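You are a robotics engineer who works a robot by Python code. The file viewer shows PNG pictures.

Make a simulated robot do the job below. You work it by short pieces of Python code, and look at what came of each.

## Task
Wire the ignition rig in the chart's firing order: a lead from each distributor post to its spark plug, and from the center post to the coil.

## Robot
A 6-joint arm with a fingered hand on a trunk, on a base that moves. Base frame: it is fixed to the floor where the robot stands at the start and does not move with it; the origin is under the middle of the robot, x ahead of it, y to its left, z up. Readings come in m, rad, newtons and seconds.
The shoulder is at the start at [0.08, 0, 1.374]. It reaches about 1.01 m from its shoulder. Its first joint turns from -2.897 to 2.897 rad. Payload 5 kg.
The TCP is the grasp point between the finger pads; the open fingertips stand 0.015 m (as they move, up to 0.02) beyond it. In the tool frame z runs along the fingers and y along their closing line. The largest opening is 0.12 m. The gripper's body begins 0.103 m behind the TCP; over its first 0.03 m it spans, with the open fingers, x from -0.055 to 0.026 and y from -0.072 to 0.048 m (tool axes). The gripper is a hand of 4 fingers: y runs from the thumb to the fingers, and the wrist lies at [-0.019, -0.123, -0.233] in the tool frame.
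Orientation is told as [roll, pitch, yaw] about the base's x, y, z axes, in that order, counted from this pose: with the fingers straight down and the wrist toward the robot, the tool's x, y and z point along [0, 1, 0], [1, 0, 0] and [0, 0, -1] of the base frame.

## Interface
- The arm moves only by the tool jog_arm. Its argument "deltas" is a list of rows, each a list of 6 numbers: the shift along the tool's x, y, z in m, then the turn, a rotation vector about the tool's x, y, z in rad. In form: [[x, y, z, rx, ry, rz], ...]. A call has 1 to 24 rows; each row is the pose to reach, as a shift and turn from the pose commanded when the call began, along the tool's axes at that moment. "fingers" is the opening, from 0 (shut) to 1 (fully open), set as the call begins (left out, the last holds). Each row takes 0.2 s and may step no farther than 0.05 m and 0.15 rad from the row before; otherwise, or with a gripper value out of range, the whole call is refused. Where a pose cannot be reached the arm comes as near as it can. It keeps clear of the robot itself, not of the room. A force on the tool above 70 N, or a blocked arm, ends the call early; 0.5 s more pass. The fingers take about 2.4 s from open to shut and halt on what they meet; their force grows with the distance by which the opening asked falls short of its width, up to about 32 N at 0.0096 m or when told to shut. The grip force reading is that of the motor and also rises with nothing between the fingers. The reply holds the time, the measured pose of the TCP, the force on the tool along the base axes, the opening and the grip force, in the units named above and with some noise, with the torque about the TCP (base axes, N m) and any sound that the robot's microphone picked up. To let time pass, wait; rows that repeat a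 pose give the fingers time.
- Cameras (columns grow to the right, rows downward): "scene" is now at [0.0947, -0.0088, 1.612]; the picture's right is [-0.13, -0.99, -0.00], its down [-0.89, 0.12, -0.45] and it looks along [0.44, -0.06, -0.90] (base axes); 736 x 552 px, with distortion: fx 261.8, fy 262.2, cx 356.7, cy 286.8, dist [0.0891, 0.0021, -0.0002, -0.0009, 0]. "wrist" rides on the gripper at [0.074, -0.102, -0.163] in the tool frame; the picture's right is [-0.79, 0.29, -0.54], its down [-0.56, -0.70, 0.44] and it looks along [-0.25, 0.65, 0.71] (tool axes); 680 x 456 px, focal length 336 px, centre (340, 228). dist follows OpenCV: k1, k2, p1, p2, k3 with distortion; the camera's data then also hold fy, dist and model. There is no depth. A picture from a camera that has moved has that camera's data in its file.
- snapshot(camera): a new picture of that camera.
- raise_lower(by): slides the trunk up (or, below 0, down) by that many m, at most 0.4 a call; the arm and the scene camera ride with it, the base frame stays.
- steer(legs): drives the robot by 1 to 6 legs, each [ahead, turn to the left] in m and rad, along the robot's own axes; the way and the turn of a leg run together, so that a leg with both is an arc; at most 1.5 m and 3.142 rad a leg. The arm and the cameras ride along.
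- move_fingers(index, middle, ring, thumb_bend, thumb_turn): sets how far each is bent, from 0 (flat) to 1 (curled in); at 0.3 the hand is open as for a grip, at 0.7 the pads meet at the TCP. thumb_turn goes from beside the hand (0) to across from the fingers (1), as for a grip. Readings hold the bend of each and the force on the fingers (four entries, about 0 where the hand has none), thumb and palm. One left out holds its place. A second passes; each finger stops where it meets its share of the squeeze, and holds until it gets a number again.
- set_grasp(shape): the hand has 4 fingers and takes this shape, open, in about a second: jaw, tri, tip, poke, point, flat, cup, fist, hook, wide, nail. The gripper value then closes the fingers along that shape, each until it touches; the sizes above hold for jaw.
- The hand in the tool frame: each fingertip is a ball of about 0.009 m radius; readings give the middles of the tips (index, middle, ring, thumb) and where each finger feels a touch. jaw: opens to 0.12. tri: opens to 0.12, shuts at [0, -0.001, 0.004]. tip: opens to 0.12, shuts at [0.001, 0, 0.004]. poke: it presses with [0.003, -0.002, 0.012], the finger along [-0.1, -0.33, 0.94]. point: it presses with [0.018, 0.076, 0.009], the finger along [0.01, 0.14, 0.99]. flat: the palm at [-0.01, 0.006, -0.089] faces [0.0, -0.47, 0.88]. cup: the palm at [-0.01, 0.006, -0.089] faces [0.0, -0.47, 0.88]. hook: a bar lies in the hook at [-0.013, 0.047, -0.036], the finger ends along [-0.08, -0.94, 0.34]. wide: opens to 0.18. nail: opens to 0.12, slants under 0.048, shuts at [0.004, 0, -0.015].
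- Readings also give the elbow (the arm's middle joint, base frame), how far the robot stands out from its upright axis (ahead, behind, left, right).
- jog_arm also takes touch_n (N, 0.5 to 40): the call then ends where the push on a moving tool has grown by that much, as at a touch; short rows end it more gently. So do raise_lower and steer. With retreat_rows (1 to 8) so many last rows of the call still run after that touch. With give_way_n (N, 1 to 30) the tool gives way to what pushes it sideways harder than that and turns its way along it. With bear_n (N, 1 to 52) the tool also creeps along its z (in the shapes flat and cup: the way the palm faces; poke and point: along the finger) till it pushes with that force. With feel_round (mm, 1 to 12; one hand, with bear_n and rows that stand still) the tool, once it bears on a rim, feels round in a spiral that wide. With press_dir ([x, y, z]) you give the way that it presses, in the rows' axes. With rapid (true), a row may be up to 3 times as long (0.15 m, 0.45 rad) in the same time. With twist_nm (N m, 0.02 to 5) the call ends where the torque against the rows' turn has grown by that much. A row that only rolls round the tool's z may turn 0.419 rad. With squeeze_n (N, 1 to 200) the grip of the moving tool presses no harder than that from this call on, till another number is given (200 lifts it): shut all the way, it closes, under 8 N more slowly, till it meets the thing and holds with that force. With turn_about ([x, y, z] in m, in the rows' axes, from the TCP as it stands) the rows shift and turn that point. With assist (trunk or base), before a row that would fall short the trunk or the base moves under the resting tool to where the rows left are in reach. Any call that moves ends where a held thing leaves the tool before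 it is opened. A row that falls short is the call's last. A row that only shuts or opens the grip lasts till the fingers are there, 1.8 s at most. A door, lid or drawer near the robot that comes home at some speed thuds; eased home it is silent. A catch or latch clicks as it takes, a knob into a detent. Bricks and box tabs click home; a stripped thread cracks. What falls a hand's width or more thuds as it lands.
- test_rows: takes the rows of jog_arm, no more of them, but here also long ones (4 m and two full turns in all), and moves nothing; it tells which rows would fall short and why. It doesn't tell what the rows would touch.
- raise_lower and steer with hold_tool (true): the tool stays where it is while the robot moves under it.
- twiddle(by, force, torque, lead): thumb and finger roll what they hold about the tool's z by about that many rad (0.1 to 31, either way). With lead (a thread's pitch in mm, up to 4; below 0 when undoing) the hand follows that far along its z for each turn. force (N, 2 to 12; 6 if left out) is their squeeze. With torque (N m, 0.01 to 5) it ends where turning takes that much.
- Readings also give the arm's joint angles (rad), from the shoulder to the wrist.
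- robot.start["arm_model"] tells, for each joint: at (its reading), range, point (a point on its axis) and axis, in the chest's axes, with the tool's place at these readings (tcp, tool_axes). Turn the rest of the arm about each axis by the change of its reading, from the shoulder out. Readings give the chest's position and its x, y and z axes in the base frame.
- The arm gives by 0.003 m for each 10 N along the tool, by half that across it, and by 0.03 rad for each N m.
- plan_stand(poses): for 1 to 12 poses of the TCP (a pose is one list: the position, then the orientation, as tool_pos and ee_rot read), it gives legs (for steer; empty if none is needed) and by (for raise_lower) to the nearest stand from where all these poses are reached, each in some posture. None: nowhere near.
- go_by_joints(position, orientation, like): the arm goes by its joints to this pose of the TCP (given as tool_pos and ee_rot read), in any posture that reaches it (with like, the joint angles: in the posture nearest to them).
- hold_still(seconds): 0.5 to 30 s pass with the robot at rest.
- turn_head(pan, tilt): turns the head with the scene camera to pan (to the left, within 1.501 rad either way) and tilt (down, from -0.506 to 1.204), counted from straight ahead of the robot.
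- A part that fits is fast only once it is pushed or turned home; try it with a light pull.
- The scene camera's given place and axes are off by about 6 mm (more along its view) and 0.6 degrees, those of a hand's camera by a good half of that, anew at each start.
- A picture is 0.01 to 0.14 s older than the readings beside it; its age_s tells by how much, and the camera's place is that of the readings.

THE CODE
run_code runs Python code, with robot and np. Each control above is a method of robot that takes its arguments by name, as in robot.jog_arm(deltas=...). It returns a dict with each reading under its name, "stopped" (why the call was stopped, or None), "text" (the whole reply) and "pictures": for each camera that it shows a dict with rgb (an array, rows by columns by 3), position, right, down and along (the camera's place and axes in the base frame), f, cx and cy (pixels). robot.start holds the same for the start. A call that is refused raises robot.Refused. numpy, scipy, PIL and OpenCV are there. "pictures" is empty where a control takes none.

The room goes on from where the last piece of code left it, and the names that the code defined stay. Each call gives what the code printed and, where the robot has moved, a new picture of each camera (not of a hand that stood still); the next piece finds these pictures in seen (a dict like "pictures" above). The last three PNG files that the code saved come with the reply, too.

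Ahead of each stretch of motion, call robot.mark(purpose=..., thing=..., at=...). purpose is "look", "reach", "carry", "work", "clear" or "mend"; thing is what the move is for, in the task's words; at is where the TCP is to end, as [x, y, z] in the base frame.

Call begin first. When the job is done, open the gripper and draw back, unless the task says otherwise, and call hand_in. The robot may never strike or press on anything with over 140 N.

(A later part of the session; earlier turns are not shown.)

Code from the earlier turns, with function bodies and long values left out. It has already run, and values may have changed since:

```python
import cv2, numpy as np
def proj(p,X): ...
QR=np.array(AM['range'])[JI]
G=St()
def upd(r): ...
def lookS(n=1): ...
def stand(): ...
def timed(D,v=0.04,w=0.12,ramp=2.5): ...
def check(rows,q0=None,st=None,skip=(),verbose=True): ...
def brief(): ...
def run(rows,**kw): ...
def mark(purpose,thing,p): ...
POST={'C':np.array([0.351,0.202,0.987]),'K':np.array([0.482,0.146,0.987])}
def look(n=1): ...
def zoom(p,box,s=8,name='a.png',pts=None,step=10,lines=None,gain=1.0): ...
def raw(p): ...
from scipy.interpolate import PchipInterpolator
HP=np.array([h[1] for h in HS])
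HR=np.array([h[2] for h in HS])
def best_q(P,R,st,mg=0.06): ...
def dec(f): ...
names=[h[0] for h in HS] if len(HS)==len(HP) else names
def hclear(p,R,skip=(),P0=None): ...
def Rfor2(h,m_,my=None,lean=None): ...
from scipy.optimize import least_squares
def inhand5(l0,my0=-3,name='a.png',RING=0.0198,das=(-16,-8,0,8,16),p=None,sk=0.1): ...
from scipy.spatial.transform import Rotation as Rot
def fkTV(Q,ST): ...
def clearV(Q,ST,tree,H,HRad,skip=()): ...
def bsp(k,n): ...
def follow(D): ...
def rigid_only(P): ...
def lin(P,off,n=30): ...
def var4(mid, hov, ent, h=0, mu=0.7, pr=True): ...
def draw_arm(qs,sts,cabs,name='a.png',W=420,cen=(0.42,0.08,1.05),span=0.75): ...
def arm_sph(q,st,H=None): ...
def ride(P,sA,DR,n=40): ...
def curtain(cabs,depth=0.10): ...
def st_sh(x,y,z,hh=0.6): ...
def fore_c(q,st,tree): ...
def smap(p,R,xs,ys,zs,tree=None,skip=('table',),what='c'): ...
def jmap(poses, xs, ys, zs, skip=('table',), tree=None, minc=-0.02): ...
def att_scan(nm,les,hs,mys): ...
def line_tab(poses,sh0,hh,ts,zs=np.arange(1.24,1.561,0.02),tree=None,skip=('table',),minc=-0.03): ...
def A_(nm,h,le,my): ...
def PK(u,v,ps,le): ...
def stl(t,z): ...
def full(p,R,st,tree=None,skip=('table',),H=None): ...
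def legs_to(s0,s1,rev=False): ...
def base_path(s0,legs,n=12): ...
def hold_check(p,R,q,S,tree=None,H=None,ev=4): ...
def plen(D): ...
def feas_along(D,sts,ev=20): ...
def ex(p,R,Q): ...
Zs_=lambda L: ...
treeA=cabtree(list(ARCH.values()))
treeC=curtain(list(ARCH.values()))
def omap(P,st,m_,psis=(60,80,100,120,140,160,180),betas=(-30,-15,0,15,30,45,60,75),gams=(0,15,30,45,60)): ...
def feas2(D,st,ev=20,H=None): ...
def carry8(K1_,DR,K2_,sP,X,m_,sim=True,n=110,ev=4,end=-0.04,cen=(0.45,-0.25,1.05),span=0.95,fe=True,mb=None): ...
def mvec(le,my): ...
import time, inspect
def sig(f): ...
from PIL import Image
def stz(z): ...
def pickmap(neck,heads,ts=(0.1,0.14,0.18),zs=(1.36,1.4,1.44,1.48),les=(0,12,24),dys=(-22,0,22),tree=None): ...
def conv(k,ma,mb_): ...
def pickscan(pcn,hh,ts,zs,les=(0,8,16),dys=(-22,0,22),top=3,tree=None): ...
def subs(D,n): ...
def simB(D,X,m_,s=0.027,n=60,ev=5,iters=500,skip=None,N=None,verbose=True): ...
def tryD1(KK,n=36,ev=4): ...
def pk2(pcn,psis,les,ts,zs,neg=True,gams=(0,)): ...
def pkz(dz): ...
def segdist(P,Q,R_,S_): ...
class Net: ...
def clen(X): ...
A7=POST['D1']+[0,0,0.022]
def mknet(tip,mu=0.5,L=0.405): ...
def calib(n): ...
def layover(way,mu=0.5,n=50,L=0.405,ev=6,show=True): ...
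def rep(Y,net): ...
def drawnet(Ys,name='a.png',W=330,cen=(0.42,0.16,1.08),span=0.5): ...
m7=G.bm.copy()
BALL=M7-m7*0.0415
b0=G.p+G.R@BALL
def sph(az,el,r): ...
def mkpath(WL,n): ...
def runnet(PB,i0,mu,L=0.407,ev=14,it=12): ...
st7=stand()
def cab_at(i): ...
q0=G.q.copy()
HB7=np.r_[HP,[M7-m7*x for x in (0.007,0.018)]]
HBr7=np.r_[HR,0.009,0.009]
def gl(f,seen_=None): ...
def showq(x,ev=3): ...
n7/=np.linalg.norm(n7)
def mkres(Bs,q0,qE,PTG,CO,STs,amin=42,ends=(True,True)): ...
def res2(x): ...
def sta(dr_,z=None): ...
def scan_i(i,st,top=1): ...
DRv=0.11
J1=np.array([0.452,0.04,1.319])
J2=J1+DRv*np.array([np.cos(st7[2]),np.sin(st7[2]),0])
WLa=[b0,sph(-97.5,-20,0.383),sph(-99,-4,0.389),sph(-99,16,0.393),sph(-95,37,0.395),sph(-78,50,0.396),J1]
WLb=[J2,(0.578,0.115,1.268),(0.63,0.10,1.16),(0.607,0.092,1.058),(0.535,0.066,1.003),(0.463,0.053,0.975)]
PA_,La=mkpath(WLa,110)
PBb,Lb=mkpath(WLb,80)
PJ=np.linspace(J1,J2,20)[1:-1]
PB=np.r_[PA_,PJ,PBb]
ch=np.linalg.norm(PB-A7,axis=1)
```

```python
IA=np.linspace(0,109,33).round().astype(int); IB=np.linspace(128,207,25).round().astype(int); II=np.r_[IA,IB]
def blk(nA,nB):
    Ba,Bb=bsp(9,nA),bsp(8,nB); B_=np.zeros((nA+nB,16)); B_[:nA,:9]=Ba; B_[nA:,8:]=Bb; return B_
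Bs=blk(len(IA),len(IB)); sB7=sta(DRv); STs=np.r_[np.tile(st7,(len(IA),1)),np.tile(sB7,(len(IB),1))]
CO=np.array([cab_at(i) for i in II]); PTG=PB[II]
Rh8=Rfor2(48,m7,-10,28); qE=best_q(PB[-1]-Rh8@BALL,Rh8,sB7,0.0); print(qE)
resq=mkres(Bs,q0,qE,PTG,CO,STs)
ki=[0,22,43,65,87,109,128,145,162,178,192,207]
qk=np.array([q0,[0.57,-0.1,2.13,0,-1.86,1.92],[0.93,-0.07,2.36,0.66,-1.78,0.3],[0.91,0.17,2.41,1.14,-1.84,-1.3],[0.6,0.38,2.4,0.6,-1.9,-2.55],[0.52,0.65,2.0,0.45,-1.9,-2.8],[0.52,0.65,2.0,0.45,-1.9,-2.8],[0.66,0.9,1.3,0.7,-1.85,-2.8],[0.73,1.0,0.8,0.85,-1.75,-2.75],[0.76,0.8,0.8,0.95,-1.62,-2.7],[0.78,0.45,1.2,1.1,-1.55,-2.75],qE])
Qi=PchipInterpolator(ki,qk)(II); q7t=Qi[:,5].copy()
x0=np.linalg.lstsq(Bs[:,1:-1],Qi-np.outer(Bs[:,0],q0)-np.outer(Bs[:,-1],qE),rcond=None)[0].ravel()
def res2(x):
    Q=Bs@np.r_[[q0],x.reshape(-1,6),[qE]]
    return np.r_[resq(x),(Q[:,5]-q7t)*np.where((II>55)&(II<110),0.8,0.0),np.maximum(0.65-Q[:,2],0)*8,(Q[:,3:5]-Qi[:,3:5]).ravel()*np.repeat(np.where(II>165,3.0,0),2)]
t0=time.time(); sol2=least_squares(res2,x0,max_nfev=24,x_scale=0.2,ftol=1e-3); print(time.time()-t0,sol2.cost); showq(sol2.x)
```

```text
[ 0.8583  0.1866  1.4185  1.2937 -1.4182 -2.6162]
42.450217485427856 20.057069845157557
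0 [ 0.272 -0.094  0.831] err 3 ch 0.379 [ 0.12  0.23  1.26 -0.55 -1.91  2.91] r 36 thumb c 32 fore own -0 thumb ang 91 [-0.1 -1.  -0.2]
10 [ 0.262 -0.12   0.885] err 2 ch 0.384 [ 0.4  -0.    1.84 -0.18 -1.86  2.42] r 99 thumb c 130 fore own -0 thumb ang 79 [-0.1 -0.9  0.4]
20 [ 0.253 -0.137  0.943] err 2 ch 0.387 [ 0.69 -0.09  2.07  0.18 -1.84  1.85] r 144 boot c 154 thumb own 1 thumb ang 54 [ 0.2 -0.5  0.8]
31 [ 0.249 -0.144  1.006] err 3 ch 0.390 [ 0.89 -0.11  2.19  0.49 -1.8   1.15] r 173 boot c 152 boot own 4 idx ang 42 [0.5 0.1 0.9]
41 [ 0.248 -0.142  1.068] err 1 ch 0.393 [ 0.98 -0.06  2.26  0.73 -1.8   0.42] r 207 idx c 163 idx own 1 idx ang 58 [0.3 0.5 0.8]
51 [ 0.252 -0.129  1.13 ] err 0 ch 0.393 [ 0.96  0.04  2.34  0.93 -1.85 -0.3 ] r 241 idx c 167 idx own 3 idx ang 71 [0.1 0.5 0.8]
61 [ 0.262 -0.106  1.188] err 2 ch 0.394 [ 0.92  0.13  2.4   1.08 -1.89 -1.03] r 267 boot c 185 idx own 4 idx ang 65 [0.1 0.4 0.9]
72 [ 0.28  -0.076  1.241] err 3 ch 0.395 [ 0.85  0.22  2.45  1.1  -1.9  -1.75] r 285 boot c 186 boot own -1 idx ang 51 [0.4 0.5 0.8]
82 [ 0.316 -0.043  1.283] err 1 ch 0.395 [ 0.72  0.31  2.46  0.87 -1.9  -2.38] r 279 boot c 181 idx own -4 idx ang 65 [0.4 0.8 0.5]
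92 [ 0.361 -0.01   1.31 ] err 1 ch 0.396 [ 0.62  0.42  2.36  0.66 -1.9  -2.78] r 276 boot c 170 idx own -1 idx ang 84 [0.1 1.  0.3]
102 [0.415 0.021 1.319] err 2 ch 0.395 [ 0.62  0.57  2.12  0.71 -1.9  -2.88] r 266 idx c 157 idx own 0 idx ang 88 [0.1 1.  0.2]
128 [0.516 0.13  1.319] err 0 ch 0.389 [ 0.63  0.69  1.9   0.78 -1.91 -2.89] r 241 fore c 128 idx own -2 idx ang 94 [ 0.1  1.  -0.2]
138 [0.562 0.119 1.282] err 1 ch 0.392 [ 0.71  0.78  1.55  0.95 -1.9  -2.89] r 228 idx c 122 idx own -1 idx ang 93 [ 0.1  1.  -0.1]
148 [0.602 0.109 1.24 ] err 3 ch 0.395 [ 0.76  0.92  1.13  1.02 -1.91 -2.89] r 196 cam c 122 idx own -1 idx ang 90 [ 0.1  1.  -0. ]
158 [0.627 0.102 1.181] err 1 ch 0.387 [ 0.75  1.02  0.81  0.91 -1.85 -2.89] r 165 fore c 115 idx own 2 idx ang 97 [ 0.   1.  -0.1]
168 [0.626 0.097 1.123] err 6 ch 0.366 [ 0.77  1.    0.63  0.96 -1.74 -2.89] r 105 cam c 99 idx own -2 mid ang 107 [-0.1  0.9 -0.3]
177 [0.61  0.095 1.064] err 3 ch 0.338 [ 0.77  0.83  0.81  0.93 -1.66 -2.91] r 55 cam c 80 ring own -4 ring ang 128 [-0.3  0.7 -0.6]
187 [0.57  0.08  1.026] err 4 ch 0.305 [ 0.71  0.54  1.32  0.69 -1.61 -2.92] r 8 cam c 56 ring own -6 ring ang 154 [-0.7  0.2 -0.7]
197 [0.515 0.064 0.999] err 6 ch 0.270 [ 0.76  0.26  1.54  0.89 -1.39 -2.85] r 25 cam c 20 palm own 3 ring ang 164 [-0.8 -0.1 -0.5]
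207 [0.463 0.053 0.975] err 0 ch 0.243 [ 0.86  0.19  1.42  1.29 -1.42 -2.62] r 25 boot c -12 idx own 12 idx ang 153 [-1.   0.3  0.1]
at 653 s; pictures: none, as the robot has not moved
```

```python
Qa=resq(sol2.x,True)[0]; qJ=Qa[len(IA)-1]
BsB=bsp(8,len(IB)); nA=len(IA)
def resB(x,info=False):
    Q=BsB@np.r_[[qJ],x.reshape(-1,6),[qE]]
    p,R,dr,dc=clearV(Q,STs[nA:],treeA,HB7,HBr7,('table',)); b=p+R@BALL
    Cl=np.einsum('nji,nkj->nki',R,CO[nA:])+BALL; dh=(np.linalg.norm(Cl[:,:,None]-HP[None,None],axis=3)-HR-0.0035).min(1)
    e=Cl[:,2]-BALL; e/=np.linalg.norm(e,axis=1)[:,None]
    if info: return Q,p,R,b,dr,dc,dh,np.degrees(np.arccos(e@m7)),e
    db=np.linalg.norm(PTG[nA:]-PTG[-1],axis=1)[:,None]; n_=lambda z:np.sqrt((np.maximum(z,0)**2).sum(1)+1e-10)
    w=Rot.from_matrix(R[1:]@R[:-1].transpose(0,2,1)).as_rotvec(); dQ=np.diff(Q,axis=0)
    return np.concatenate([(b-PTG[nA:]).ravel()*70,n_(np.minimum(0.04,0.02+0.5*db)-dr)*120,n_(np.minimum(0.02,-0.012+0.3*db)-dc)*30,n_(0.002-dh)*25,np.maximum(0.1-e[:,1]-np.where(IB>192,1,0),0)*2,np.maximum(0.65-Q[:,2],0)*8,
        (np.maximum(QR[:,0]+0.1-Q,0)+np.maximum(Q-QR[:,1]+0.1,0)).ravel()*15,w.ravel()*2,np.diff(w,axis=0).ravel()*5,np.diff(dQ,axis=0).ravel()*1.5])
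xb=sol2.x.reshape(-1,6)[8:].ravel()
solB=least_squares(resB,xb,max_nfev=30,x_scale=0.2,ftol=1e-3); print(solB.cost)
Q,p,R,b,dr,dc,dh,ang,e=resB(solB.x,True); nm=list(names)+['boot']*2+['fore']*9+['upper']
for i in range(0,25,2):
    z=R[i][:,2]
    print(IB[i],b[i].round(3),'ch %.3f'%np.linalg.norm(b[i]-A7),Q[i].round(2),'h %.0f le %.0f my %.0f'%(np.degrees(np.arctan2(z[1],z[0])),np.degrees(np.arcsin(-z[2])),np.degrees(np.arcsin(-R[i][2,1]))),'r %.0f %s c %.0f %s own %.0f %s'%(dr[i].min()*1e3,nm[dr[i].argmin()],dc[i].min()*1e3,nm[dc[i].argmin()],dh[i].min()*1e3,nm[dh[i].argmin()]),e[i].round(1))
CA=np.r_[[q0],sol2.x.reshape(-1,6)[:8]]; QA=bsp(9,400)@CA; pA,RA,_=fkTV(QA,np.tile(st7,(400,1))); DA=list(zip(pA,RA))
QB=bsp(8,300)@np.r_[[qJ],solB.x.reshape(-1,6),[qE]]; pB_,RB_,_=fkTV(QB,np.tile(sB7,(300,1))); DB=list(zip(pB_,RB_))
rows=timed(follow(DA),v=0.035,w=0.143,ramp=2.5); print(plen(DA),len(rows),plen(DB)); print(dec(timed)[:900])
```

```text
1.3861023983426193
128 [0.516 0.13  1.319] ch 0.389 [ 0.63  0.69  1.9   0.78 -1.91 -2.89] h 53 le 9 my 57 r 241 fore c 128 idx own -2 idx [ 0.1  1.  -0.2]
135 [0.548 0.122 1.295] ch 0.392 [ 0.65  0.73  1.76  0.77 -1.9  -2.9 ] h 52 le 14 my 53 r 234 idx c 125 idx own 1 idx [ 0.   1.  -0.2]
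141 [0.576 0.115 1.269] ch 0.394 [ 0.67  0.78  1.6   0.75 -1.91 -2.9 ] h 51 le 20 my 48 r 221 idx c 123 idx own 3 mid [-0.   1.  -0.2]
148 [0.601 0.109 1.239] ch 0.394 [ 0.68  0.83  1.43  0.72 -1.89 -2.9 ] h 50 le 26 my 43 r 206 idx c 121 idx own 3 mid [-0.1  1.  -0.2]
154 [0.62  0.104 1.202] ch 0.391 [ 0.69  0.86  1.27  0.69 -1.86 -2.9 ] h 49 le 31 my 38 r 187 idx c 116 ring own 1 mid [-0.2  1.  -0.2]
161 [0.63  0.1   1.162] ch 0.381 [ 0.69  0.86  1.16  0.65 -1.81 -2.9 ] h 47 le 35 my 35 r 164 idx c 105 ring own -3 mid [-0.2  0.9 -0.4]
168 [0.629 0.098 1.121] ch 0.367 [ 0.68  0.83  1.11  0.6  -1.75 -2.9 ] h 44 le 37 my 35 r 138 idx c 88 ring own -4 ring [-0.3  0.8 -0.6]
174 [0.62  0.096 1.081] ch 0.350 [ 0.66  0.75  1.16  0.54 -1.69 -2.87] h 39 le 38 my 36 r 107 cam c 69 ring own -9 ring [-0.4  0.6 -0.7]
181 [0.6   0.089 1.048] ch 0.329 [ 0.63  0.64  1.28  0.47 -1.63 -2.79] h 33 le 37 my 38 r 68 cam c 54 palm own -10 palm [-0.4  0.3 -0.9]
187 [0.57  0.078 1.024] ch 0.306 [ 0.63  0.5   1.44  0.47 -1.58 -2.69] h 27 le 36 my 37 r 39 cam c 49 ring own -7 ring [-0.5  0.1 -0.9]
194 [0.536 0.066 1.004] ch 0.285 [ 0.68  0.37  1.54  0.61 -1.51 -2.6 ] h 29 le 35 my 29 r 42 cam c 51 ring own -8 ring [-0.6 -0.1 -0.8]
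200 [0.501 0.059 0.988] ch 0.264 [ 0.77  0.27  1.53  0.91 -1.45 -2.57] h 37 le 33 my 12 r 46 cam c 28 palm own -1 ring [-0.8  0.  -0.6]
207 [0.463 0.053 0.975] ch 0.243 [ 0.86  0.19  1.42  1.29 -1.42 -2.62] h 48 le 28 my -10 r 25 boot c -5 idx own 12 idx [-1.   0.3  0.1]
(np.float64(0.6764251425503097), np.float64(385.7096971859807)) 51 (np.float64(0.49458782024446873), np.float64(103.77983394779531))
(D,v,w,ramp) L54:; a=next(zip(D[:-1],D[1:]))#0; b=#1; yield max((np.linalg.norm((b[0]-a[0]))/v),(np.linalg.norm(logR((a[1].T@b[1])))/w)); goto 54; L294:; ds=([0]+[]); s=np.cumsum(ds); L=s[-1]; rp=min(ramp,max(np.sqrt((L*ramp)),1e-06)); N=max(1,int(np.ceil((L+rp)))); tt=np.linspace(0,N,400); vel=np.minimum(1,((np.minimum(tt,(N-tt))/min(rp,(N/2)))+1e-06)); c=np.cumsum(vel); c=(((c-c[0])/(c[-1]-c[0]))*L); out=[]; L820:; k=next(range(1,(N+1))); x=np.interp(k,tt,c); i=min(max(np.searchsorted(s,x),1),(len(s)-1)); if FALSE (s[i]==s[(i-1)]) goto 1012; goto 1082; L1012:; L1082:; t=min(1,((x-s[(i-1)])/(s[i]-s[(i-1)]))); b=D[i]; a=D[(i-1)]; out.append([((a[0]*(1-t))+(b[0]*t)),(a[1]@rv((logR((a[1].T@b[1]))*t)))]); goto 820; L1278:; out[-1]=D[-1]; return out; b=?; a=?
at 653 s; pictures: none, as the robot has not moved
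```

```python
rows=timed(follow(DA),v=0.035,w=0.143,ramp=2.5)
cc=check(rows,skip=('table',))
mark('carry','free end of the seventh lead to plug 8',POST['P8']+[0,0,0.01])
shots=[]
if cc and cc['mj']>0.05:
    for k in range(3):
        r=run(rows[17*k:17*k+17]); shots.append((G.W['rgb'].copy(),G.S['rgb'].copy()))
        print('chord',np.linalg.norm(G.p+G.R@BALL-A7).round(3),G.q.round(2))
        if r['stopped'] or np.linalg.norm(G.F)>3.5 or r['gripper_width']<0.005: break
Image.fromarray(np.concatenate([np.concatenate([w_[:,100:580],s_[60:516,130:610]],0) for w_,s_ in shots],1)).save('a.png')
```

```text
rows 51 clear (0.037, 'thumb', 'board', 0) joint margin 0.10 max step 0.16 end q [ 0.63  0.69  1.9   0.78 -1.91 -2.89]
t 657.1 p [ 0.2467 -0.1251  1.0363] F [-0.5  0.4  0.3] w 0.006 grip 14.1 stop None {'touch': [[0.0068, 0.0048, -0.0093], None, None, [0.0082, -0.0107, -0.0087]]}
chord 0.393 [ 0.96 -0.09  2.24  0.63 -1.8   0.72]
t 661.1 p [ 0.2654 -0.0913  1.1805] F [ 0.6 -0.3 -0.3] w 0.0053 grip 13.8 stop None {'touch': [[0.0043, 0.0055, -0.0094], None, None, [0.0039, -0.01, -0.0115]]}
chord 0.394 [ 0.91  0.15  2.42  1.1  -1.88 -1.19]
t 665.1 p [0.4689 0.0512 1.307 ] F [-1.   0.3  0.1] w 0.0051 grip 13.6 stop None {'touch': [[0.0025, 0.0047, -0.0099], None, None, [0.0011, -0.0111, -0.0105]]}
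chord 0.395 [ 0.63  0.69  1.9   0.78 -1.91 -2.89]
at 665 s; pictures: scene, wrist, a.png
```

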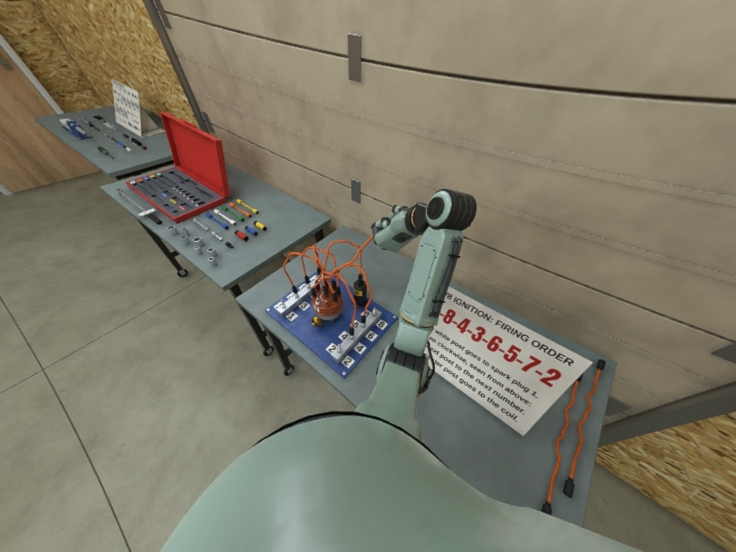

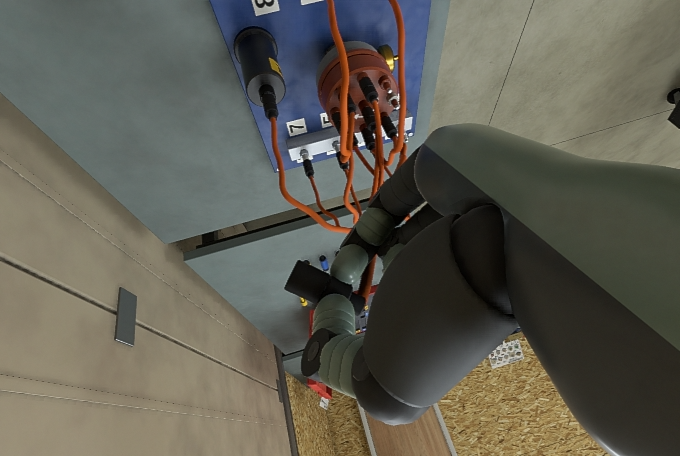

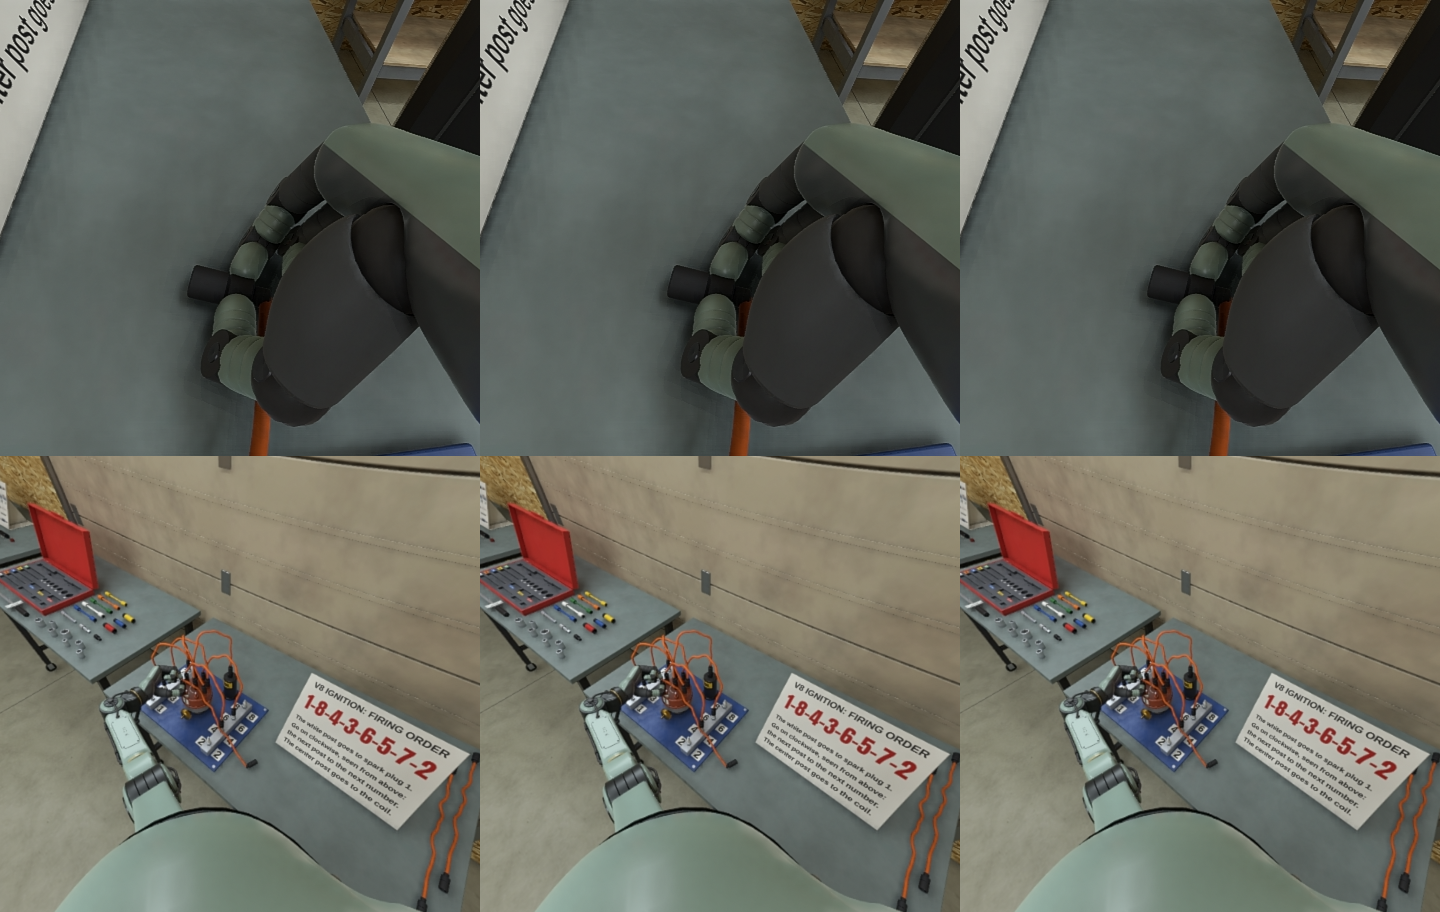

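```python
look(3); G.ih[2]=0.028; inhand5(18,-2); print(G.ih, G.tips, G.r['finger forces'], G.r.get('touch'))
print(G.r['text'][:400])
zoom(raw(G.W),(270,220,400,340),s=8,name='b.png',gain=2.2)
lookS(3); cen=proj(G.S,np.array([[0.38,0.13,1.12]]))[0]; zoom(G.S,(cen[0]-75,cen[1]-60,cen[0]+85,cen[1]+85),s=6,name='c.png',step=20)
```

```text
in hand: lean 12.3 m_y -0.6 s 0.0286 off 0.0032 y -0.0002 r 0.0088 ring 0.0198 n 34 8 M [ 0.0309 -0.0048 -0.0058] [(-20.4, [12.0, -1.0]), (-20.4, [12.0, -1.0]), (-20.4, [12.0, -1.0]), (-20.4, [12.0, -1.0]), (-20.4, [12.0, -1.0]), (-20.3, [12.0, -1.0])]
[0.215  0.     0.0286 0.0032 0.     0.0088] [[ 0.0044  0.0107 -0.014 ]
 [-0.0112 -0.0021 -0.0714]
 [-0.0331 -0.0044 -0.0787]
 [ 0.0027 -0.0174 -0.0162]] [18.6, 0.0, 0.1, 0.0, 18.3, 0.1] [[0.0025, 0.0047, -0.0099], None, None, [0.0011, -0.0111, -0.0105]]
t: 665.1
tool_pos: [0.4464, 0.1522, 1.307]
ee_rot: [-1.268, 0.989, 2.972]
wrist_force: [-1.0, 0.1, 0.1]
ft_torque: [0.03, 0.02, 0.02]
gripper_width: 0.0051
grasp_force: 13.6
shape: nail
bend: [0.74, 1.0, 1.0, 0.48, 1.0]
finger forces: [18.6, 0.0, 0.1, 0.0, 18.3, 0.1]
fingertips: [[0.0044, 0.0107, -0.014], [-0.0112, -0.0021, -0.0714], [-0.0331, -0.0044, -0.0787], [0.0027, -0.0174, -0.0162]]
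touch:
at 665 s; pictures: a.png, b.png, c.png
```

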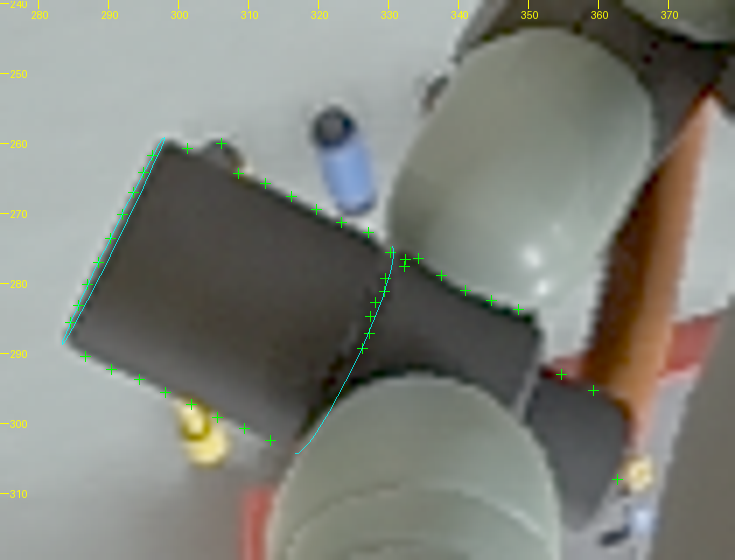

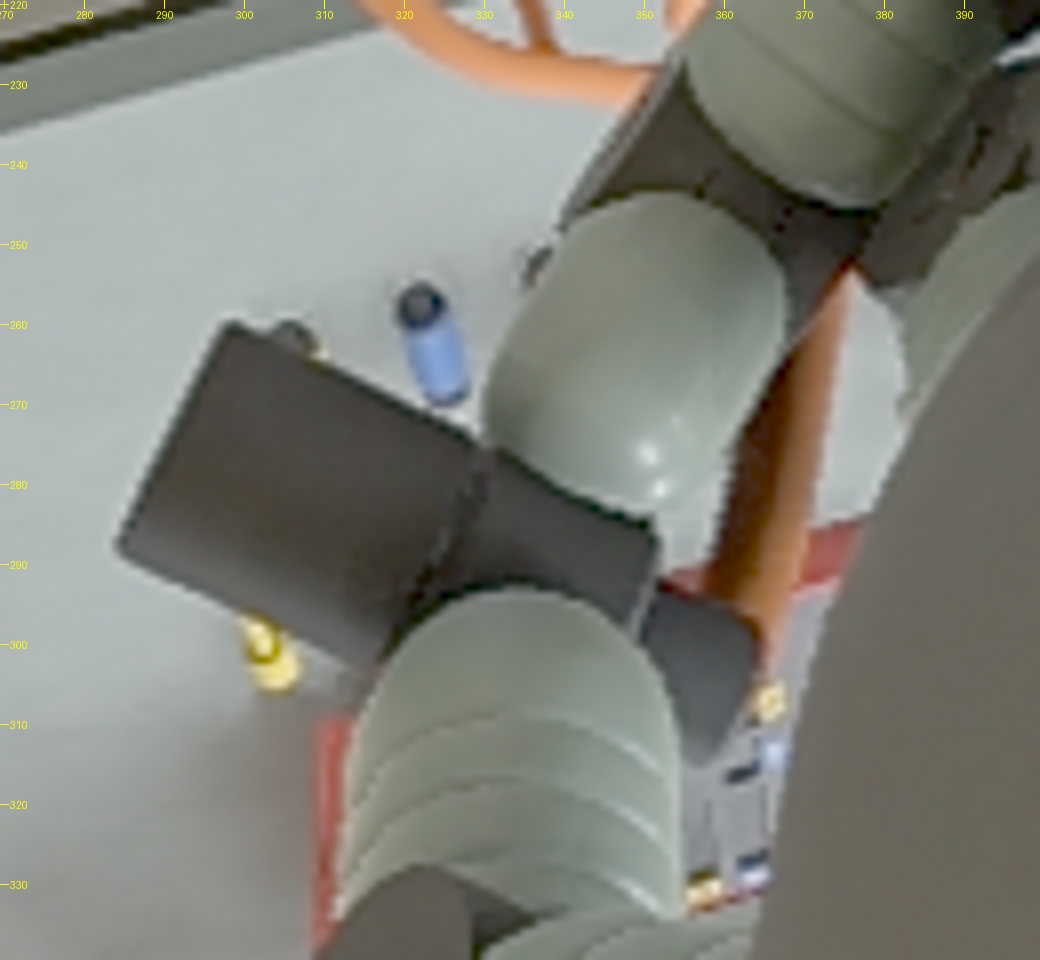

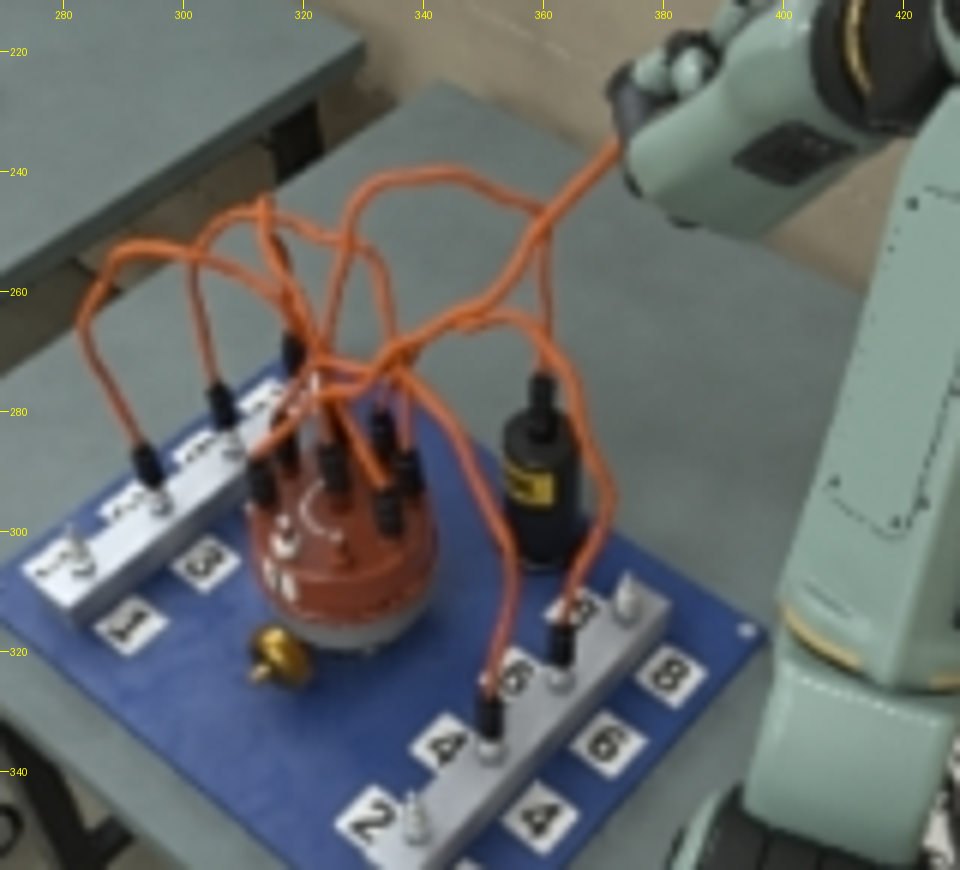

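```python
r=upd(robot.steer(legs=[[DRv,0.0]])); brief(); print(stand(),sB7)
BALL=G.bM-G.bm*0.0415
ib=int(np.argmin([np.linalg.norm(p+R@BALL-np.array([0.618,0.096,1.075])) for p,R in DB])); print(ib)
rows=timed(follow(DB[:ib+1]),v=0.035,w=0.12,ramp=2); print(len(rows),[round(np.linalg.norm(p+R@BALL-A7),3) for p,R in rows])
cc=check(rows,skip=('table',))
if cc and cc['mj']>0.04 and r['gripper_width']>0.004:
    r=run(rows)
look(2); lookS(2); G.ih[2]=0.028; inhand5(12,-1)
cen=proj(G.S,np.array([[0.42,0.13,1.05]]))[0]; zoom(G.S,(cen[0]-85,cen[1]-70,cen[0]+95,cen[1]+85),s=6,name='c.png',step=20)
```

```text
t 666.9 p [0.5317 0.143  1.307 ] F [0.5 0.6 0. ] w 0.0054 grip 13.4 stop None {'touch': [[0.0033, 0.0053, -0.0095], None, None, [0.0046, -0.009, -0.0113]]}
(np.float64(-0.07403567077512631), np.float64(-0.27712365372316583), np.float64(0.9517706048431345), np.float64(1.4811)) (np.float64(-0.07682691432304302), np.float64(-0.2802391201079614), np.float64(0.9516784673108383), np.float64(1.4816))
179
11 [np.float64(0.39), np.float64(0.392), np.float64(0.395), np.float64(0.397), np.float64(0.396), np.float64(0.393), np.float64(0.386), np.float64(0.376), np.float64(0.364), np.float64(0.353), np.float64(0.349)]
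rows 11 clear (0.1, 'cam', 'chart', 10) joint margin 0.09 max step 0.13 end q [ 0.66  0.73  1.2   0.53 -1.69 -2.86]
t 669.5 p [0.6306 0.0966 1.0584] F [ 0.1 -0.  -1. ] w 0.0031 grip 13.2 stop None {'touch': [[0.0067, 0.0055, -0.0086], None, None, [0.0071, -0.0115, -0.0072]]}
in hand: lean 6.7 m_y -8.2 s 0.0281 off 0.0039 y -0.0001 r 0.0088 ring 0.0198 n 36 9 M [ 0.032  -0.0085 -0.0072] [(-24.3, [7.0, -8.0]), (-24.3, [7.0, -8.0]), (-24.3, [7.0, -8.0]), (-15.3, [17.0, -3.0]), (-14.5, [21.0, 0.0]), (-6.8, [-6.0, -1.0])]
at 669 s; pictures: scene, wrist, a.png, c.png
```

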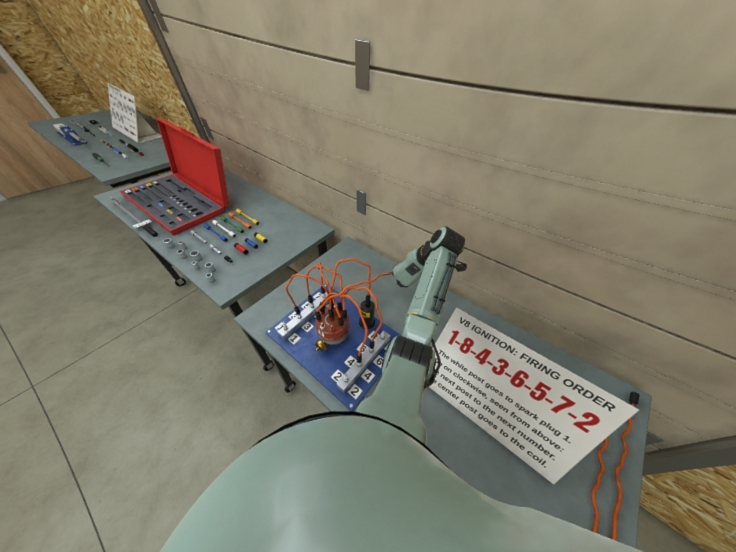

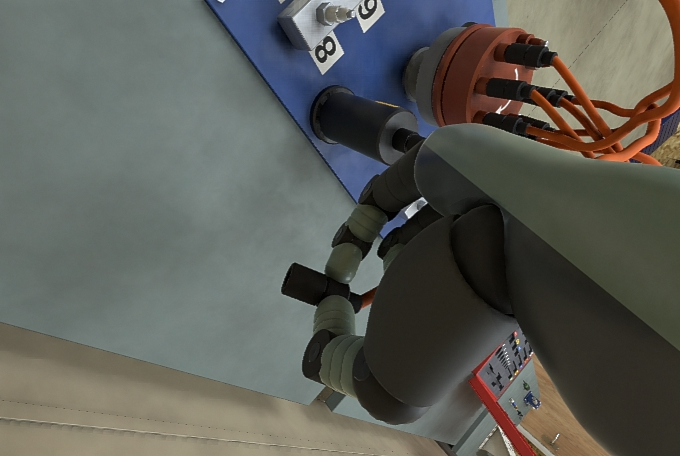

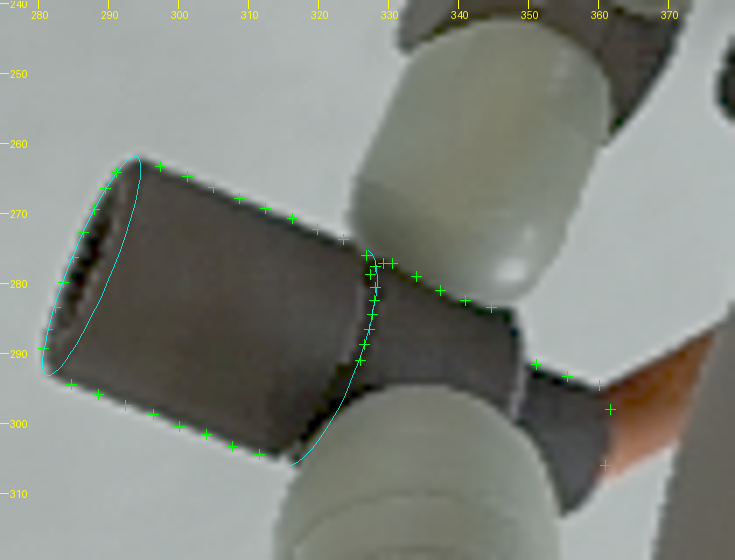

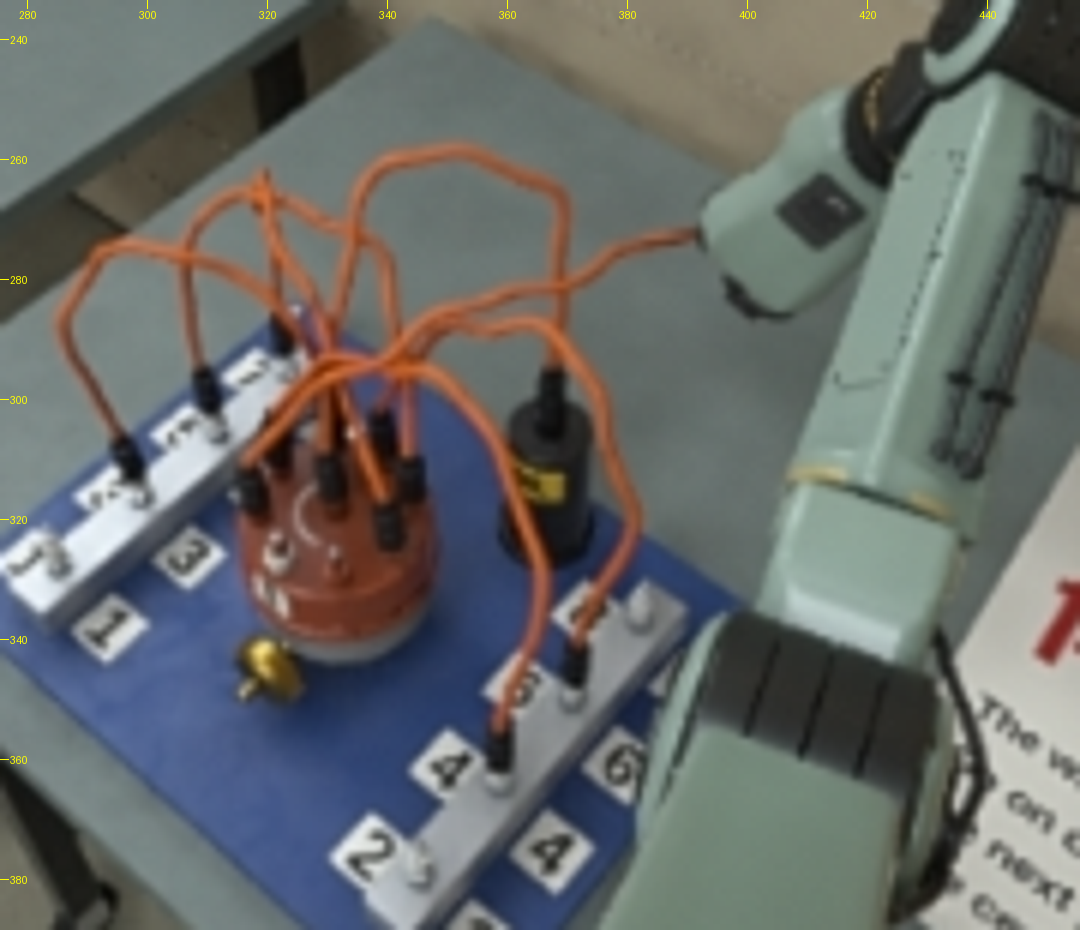

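```python
print(G.tips[[0,3]])
m7=G.bm.copy(); M7=G.bM.copy(); BALL=M7-m7*0.0415; sC=stand(); bN=G.p+G.R@BALL; print(bN)
HB7=np.r_[HP,[M7-m7*x for x in (0.007,0.018)]]
for h_,le_,my_ in ((42,22,-12),(42,17,-12),(36,17,-12),(48,17,-14),(42,31,-12)):
    R=Rfor2(h_,m7,my_,le_); o=[]
    for dz in (0.012,0,-0.010,-0.021):
        p=POST['P8']+[0,0,dz]-R@M7; q=best_q(p,R,sC,0.0)
        if q is None: o.append('-'); continue
        hc=hclear(p,R,skip=['P8'],P0=HP)[0]; cb=(treeA.query(p+HP@R.T)[0]-HR-0.0035)
        o.append('q7 %.2f r %.0f %s c %.0f %s'%(q[5],hc[0]*1e3,hc[1],cb.min()*1e3,names[cb.argmin()]))
    print(h_,le_,my_,'tilt %.0f'%np.degrees(np.arccos(-(R@m7)[2])),' | '.join(o))
```

```text
[[ 0.009   0.0101 -0.0135]
 [ 0.0028 -0.017  -0.0151]]
[0.6252 0.0998 1.0743]
42 22 -12 tilt 16 q7 -2.73 r 10 idx c -13 idx | q7 -2.77 r -1 idx c -12 idx | q7 -2.80 r -10 idx c -12 idx | q7 -2.84 r -12 idx c -11 idx
42 17 -12 tilt 11 q7 -2.86 r 6 idx c -14 idx | q7 -2.90 r -5 idx c -11 idx | q7 -2.93 r -11 idx c -10 idx | q7 -2.97 r -11 idx c -9 idx
36 17 -12 tilt 11 q7 -2.84 r 5 idx c -12 mid | q7 -2.88 r -7 idx c -14 mid | q7 -2.91 r -16 idx c -14 idx | q7 -2.95 r -16 idx c -14 idx
48 17 -14 tilt 12 q7 -2.88 r 8 idx c -7 idx | q7 -2.92 r -2 idx c -7 idx | q7 -2.95 r -7 idx c -6 idx | q7 -2.99 r -7 idx c -6 idx
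42 31 -12 tilt 24 q7 -2.51 r 19 idx c -14 idx | q7 -2.55 r 8 idx c -13 idx | q7 -2.58 r -1 idx c -12 idx | q7 -2.61 r -8 idx c -10 idx
at 669 s; pictures: none, as the robot has not moved
```

```python
print(dec(rigid_only)[:700]); print(HP[:10].round(3),HR[:10])
def clr8(p,R,H=HP):
    o=rigid_only(p+H@R.T); b=min((float((v-HR).min()),k,names[(v-HR).argmin()]) for k,v in o.items() if k!='P8'); cb=(treeA.query(p+H@R.T)[0]-HR-0.0035)
    return 'r %.0f %s c %.0f %s'%(b[0]*1e3,b[1],cb.min()*1e3,names[cb.argmin()])
for h_,le_,my_ in ((48,24,-12),(48,17,-12),(55,24,-14),(55,17,-16),(52,32,-12)):
    R=Rfor2(h_,m7,my_,le_); o=[]
    for dz in (0.012,0,-0.010,-0.021):
        p=POST['P8']+[0,0,dz]-R@M7; q=best_q(p,R,sC,-0.2)
        o.append('q7 %.2f '%q[5]+clr8(p,R))
    print(h_,le_,my_,'tilt %.0f'%np.degrees(np.arccos(-(R@m7)[2])),' | '.join(o))
```

```text
(P) o=obst(P); L36:; k=next(DONE); c_=POST[k]; o[k]=np.minimum(cyl_d(P,c_,0.0089,ZT,(c_[2]+0.0135)),cyl_d(P,c_,0.0055,ZT,(c_[2]+0.023))); goto 36; L200:; o['chart']=box_d(P,(0.497, -0.335, 0.952),(0.006, 0.21, 0.153),CHR); return o
[[ 0.005  0.012 -0.014]
 [ 0.006  0.018 -0.018]
 [ 0.007  0.024 -0.022]
 [ 0.008  0.03  -0.026]
 [ 0.009  0.034 -0.035]
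 [ 0.01   0.039 -0.043]
 [ 0.011  0.043 -0.052]
 [ 0.013  0.041 -0.063]
 [ 0.014  0.038 -0.074]
 [ 0.016  0.036 -0.085]] [0.009  0.0095 0.01   0.0105 0.0107 0.0108 0.011  0.0117 0.0123 0.013 ]
48 24 -12 tilt 17 q7 -2.72 r 27 P6 c -10 idx | q7 -2.76 r 16 P6 c -8 idx | q7 -2.79 r 6 P6 c -7 idx | q7 -2.83 r -4 P6 c -5 idx
48 17 -12 tilt 11 q7 -2.88 r 22 P6 c -9 idx | q7 -2.92 r 10 P6 c -8 idx | q7 -2.96 r -0 P6 c -7 idx | q7 -2.99 r -9 P6 c -7 idx
55 24 -14 tilt 18 q7 -2.76 r 25 chart c -3 idx | q7 -2.80 r 18 P6 c -2 idx | q7 -2.83 r 9 P6 c -1 idx | q7 -2.87 r 0 P6 c -0 idx
55 17 -16 tilt 13 q7 -2.90 r 18 chart c -3 idx | q7 -2.94 r 12 chart c -1 idx | q7 -2.98 r 6 P6 c 0 idx | q7 -3.02 r -1 P6 c 1 idx
52 32 -12 tilt 25 q7 -2.58 r 33 P6 c -7 idx | q7 -2.61 r 22 P6 c -5 idx | q7 -2.64 r 13 P6 c -4 idx | q7 -2.68 r 4 P6 c -2 idx
at 669 s; pictures: none, as the robot has not moved
```

```python
Rh8=Rfor2(50,m7,-12,24); pE=POST['P8']+[0,0,0.017]-Rh8@M7; qE=best_q(pE,Rh8,sC,0.0); bE=pE+Rh8@BALL; print(bE,qE)
PR,Lr=mkpath([bN,(0.59,0.093,1.042),(0.535,0.075,1.01),(0.478,0.064,0.985),bE],18)
idx=[int(np.argmin(np.linalg.norm(PB[160:]-p,axis=1)))+160 for p in PR]; COr=np.array([cab_at(i) for i in idx]); STr=np.tile(sC,(18,1)); Br=bsp(6,18); qN=G.q.copy()
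def resR(x,info=False):
    Q=Br@np.r_[[qN],x.reshape(-1,6),[qE]]
    p,R,dr,dc=clearV(Q,STr,treeA,HB7,HBr7,('table',)); b=p+R@BALL
    Cl=np.einsum('nji,nkj->nki',R,COr)+BALL; dh=(np.linalg.norm(Cl[:,:,None]-HP[None,None],axis=3)-HR-0.0035).min(1)
    e=Cl[:,2]-BALL; e/=np.linalg.norm(e,axis=1)[:,None]
    if info: return Q,p,R,b,dr,dc,dh,e
    db=np.linalg.norm(PR-PR[-1],axis=1)[:,None]; n_=lambda z:np.sqrt((np.maximum(z,0)**2).sum(1)+1e-10)
    w=Rot.from_matrix(R[1:]@R[:-1].transpose(0,2,1)).as_rotvec(); dQ=np.diff(Q,axis=0)
    return np.concatenate([(b-PR).ravel()*30,n_(np.minimum(0.03,0.012+0.5*db)-dr)*120,n_(np.minimum(0.015,-0.012+0.3*db)-dc)*30,n_(0.002-dh)*35,np.maximum(0.5-e[:,1]-np.where(np.arange(18)>10,1,0),0)*1.5,np.maximum(0.6-Q[:,2],0)*8,
        (np.maximum(QR[:,0]+0.08-Q,0)+np.maximum(Q-QR[:,1]+0.08,0)).ravel()*20,w.ravel()*2,np.diff(w,axis=0).ravel()*4,np.diff(b,2,axis=0).ravel()*60])
solR=least_squares(resR,np.linspace(qN,qE,6)[1:-1].ravel(),max_nfev=40,x_scale=0.2,ftol=1e-4); print(solR.cost)
Q,p,R,b,dr,dc,dh,e=resR(solR.x,True); nm=list(names)+['boot']*2+['fore']*9+['upper']
for i in list(range(0,17,2))+[17]:
    z=R[i][:,2]
    print(idx[i],b[i].round(3),'ch %.3f'%np.linalg.norm(b[i]-A7),Q[i].round(2),'h %.0f le %.0f my %.0f'%(np.degrees(np.arctan2(z[1],z[0])),np.degrees(np.arcsin(-z[2])),np.degrees(np.arcsin(-R[i][2,1]))),'r %.0f %s c %.0f %s own %.0f %s'%(dr[i].min()*1e3,nm[dr[i].argmin()],dc[i].min()*1e3,nm[dc[i].argmin()],dh[i].min()*1e3,nm[dh[i].argmin()]),e[i].round(1))
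```

```text
[0.4578 0.0578 0.9649] [ 0.8723  0.1716  1.3676  1.3792 -1.4299 -2.7204]
1.2146901127604743
175 [0.623 0.098 1.071] ch 0.349 [ 0.66  0.73  1.18  0.53 -1.68 -2.86] h 38 le 38 my 36 r 100 cam c 67 ring own -6 ring [-0.4  0.5 -0.7]
178 [0.606 0.097 1.058] ch 0.332 [ 0.67  0.67  1.24  0.6  -1.65 -2.63] h 34 le 41 my 27 r 61 cam c 52 ring own -6 mid [-0.3  0.5 -0.8]
182 [0.589 0.093 1.043] ch 0.317 [ 0.69  0.59  1.3   0.72 -1.58 -2.43] h 33 le 43 my 17 r 30 cam c 46 ring own -8 mid [-0.2  0.5 -0.9]
186 [0.569 0.088 1.03 ] ch 0.301 [ 0.73  0.5   1.35  0.86 -1.5  -2.33] h 36 le 42 my 7 r 31 cam c 47 ring own -7 mid [-0.3  0.5 -0.8]
190 [0.548 0.081 1.018] ch 0.286 [ 0.77  0.41  1.38  1.01 -1.45 -2.38] h 41 le 38 my 0 r 31 cam c 50 ring own -6 ring [-0.4  0.5 -0.8]
194 [0.527 0.074 1.008] ch 0.273 [ 0.81  0.33  1.4   1.15 -1.41 -2.49] h 44 le 31 my -4 r 30 cam c 48 palm own -5 ring [-0.6  0.4 -0.7]
199 [0.506 0.068 0.999] ch 0.261 [ 0.84  0.27  1.4   1.26 -1.4  -2.6 ] h 46 le 26 my -7 r 32 cam c 28 palm own 4 ring [-0.8  0.4 -0.5]
203 [0.485 0.065 0.988] ch 0.248 [ 0.85  0.22  1.4   1.32 -1.4  -2.66] h 47 le 24 my -9 r 38 cam c 8 idx own 12 idx [-0.9  0.3 -0.1]
206 [0.466 0.061 0.973] ch 0.240 [ 0.86  0.18  1.38  1.36 -1.42 -2.7 ] h 49 le 24 my -11 r 24 boot c -7 idx own 12 idx [-0.9  0.3  0.1]
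207 [0.458 0.058 0.965] ch 0.238 [ 0.87  0.17  1.37  1.38 -1.43 -2.72] h 50 le 23 my -12 r 15 boot c -10 idx own 12 idx [-0.9  0.3  0.1]
at 669 s; pictures: none, as the robot has not moved
```

```python
QQ=bsp(6,200)@np.r_[[qN],solR.x.reshape(-1,6),[qE]]; pp,RR,_=fkTV(QQ,np.tile(sC,(200,1))); DR_=list(zip(pp,RR))
rows=timed(follow(DR_),v=0.03,w=0.13,ramp=2); print(len(rows)); cc=check(rows,skip=('table',))
if cc and cc['mj']>0.04:
    r=run(rows)
look(3); lookS(2); G.ih[2]=0.028; inhand5(6,-8); print(G.tips[[0,3]])
cen=proj(G.S,np.array([[0.42,0.13,1.05]]))[0]; zoom(G.S,(cen[0]-85,cen[1]-70,cen[0]+95,cen[1]+85),s=5,name='c.png',step=20)
Image.fromarray(G.W['rgb']).resize((1020,684)).save('w.png')
```

```text
13
rows 13 clear (0.017, 'idx', 'P6', 12) joint margin 0.28 max step 0.14 end q [ 0.87  0.17  1.37  1.38 -1.43 -2.72]
t 672.6 p [0.4588 0.0629 0.9519] F [ 0.6 -0.3  0.3] w 0.0016 grip 14.8 stop None {'touch': [[0.0088, 0.0031, -0.0102], None, None, [0.0071, -0.0122, -0.0075]]}
in hand: lean 9.2 m_y -2.1 s 0.0272 off 0.0043 y -0.0006 r 0.0085 ring 0.0198 n 36 7 M [ 0.031  -0.0066 -0.0055] [(-16.3, [9.0, -2.0]), (-6.5, [12.0, -1.0]), (-5.7, [12.0, -1.0]), (-1.9, [15.0, -9.0]), (-1.9, [15.0, -9.0]), (-1.9, [10.0, 6.0])]
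[[ 0.01    0.0089 -0.0145]
 [ 0.0022 -0.0168 -0.0138]]
at 673 s; pictures: scene, wrist, a.png, c.png, w.png
```

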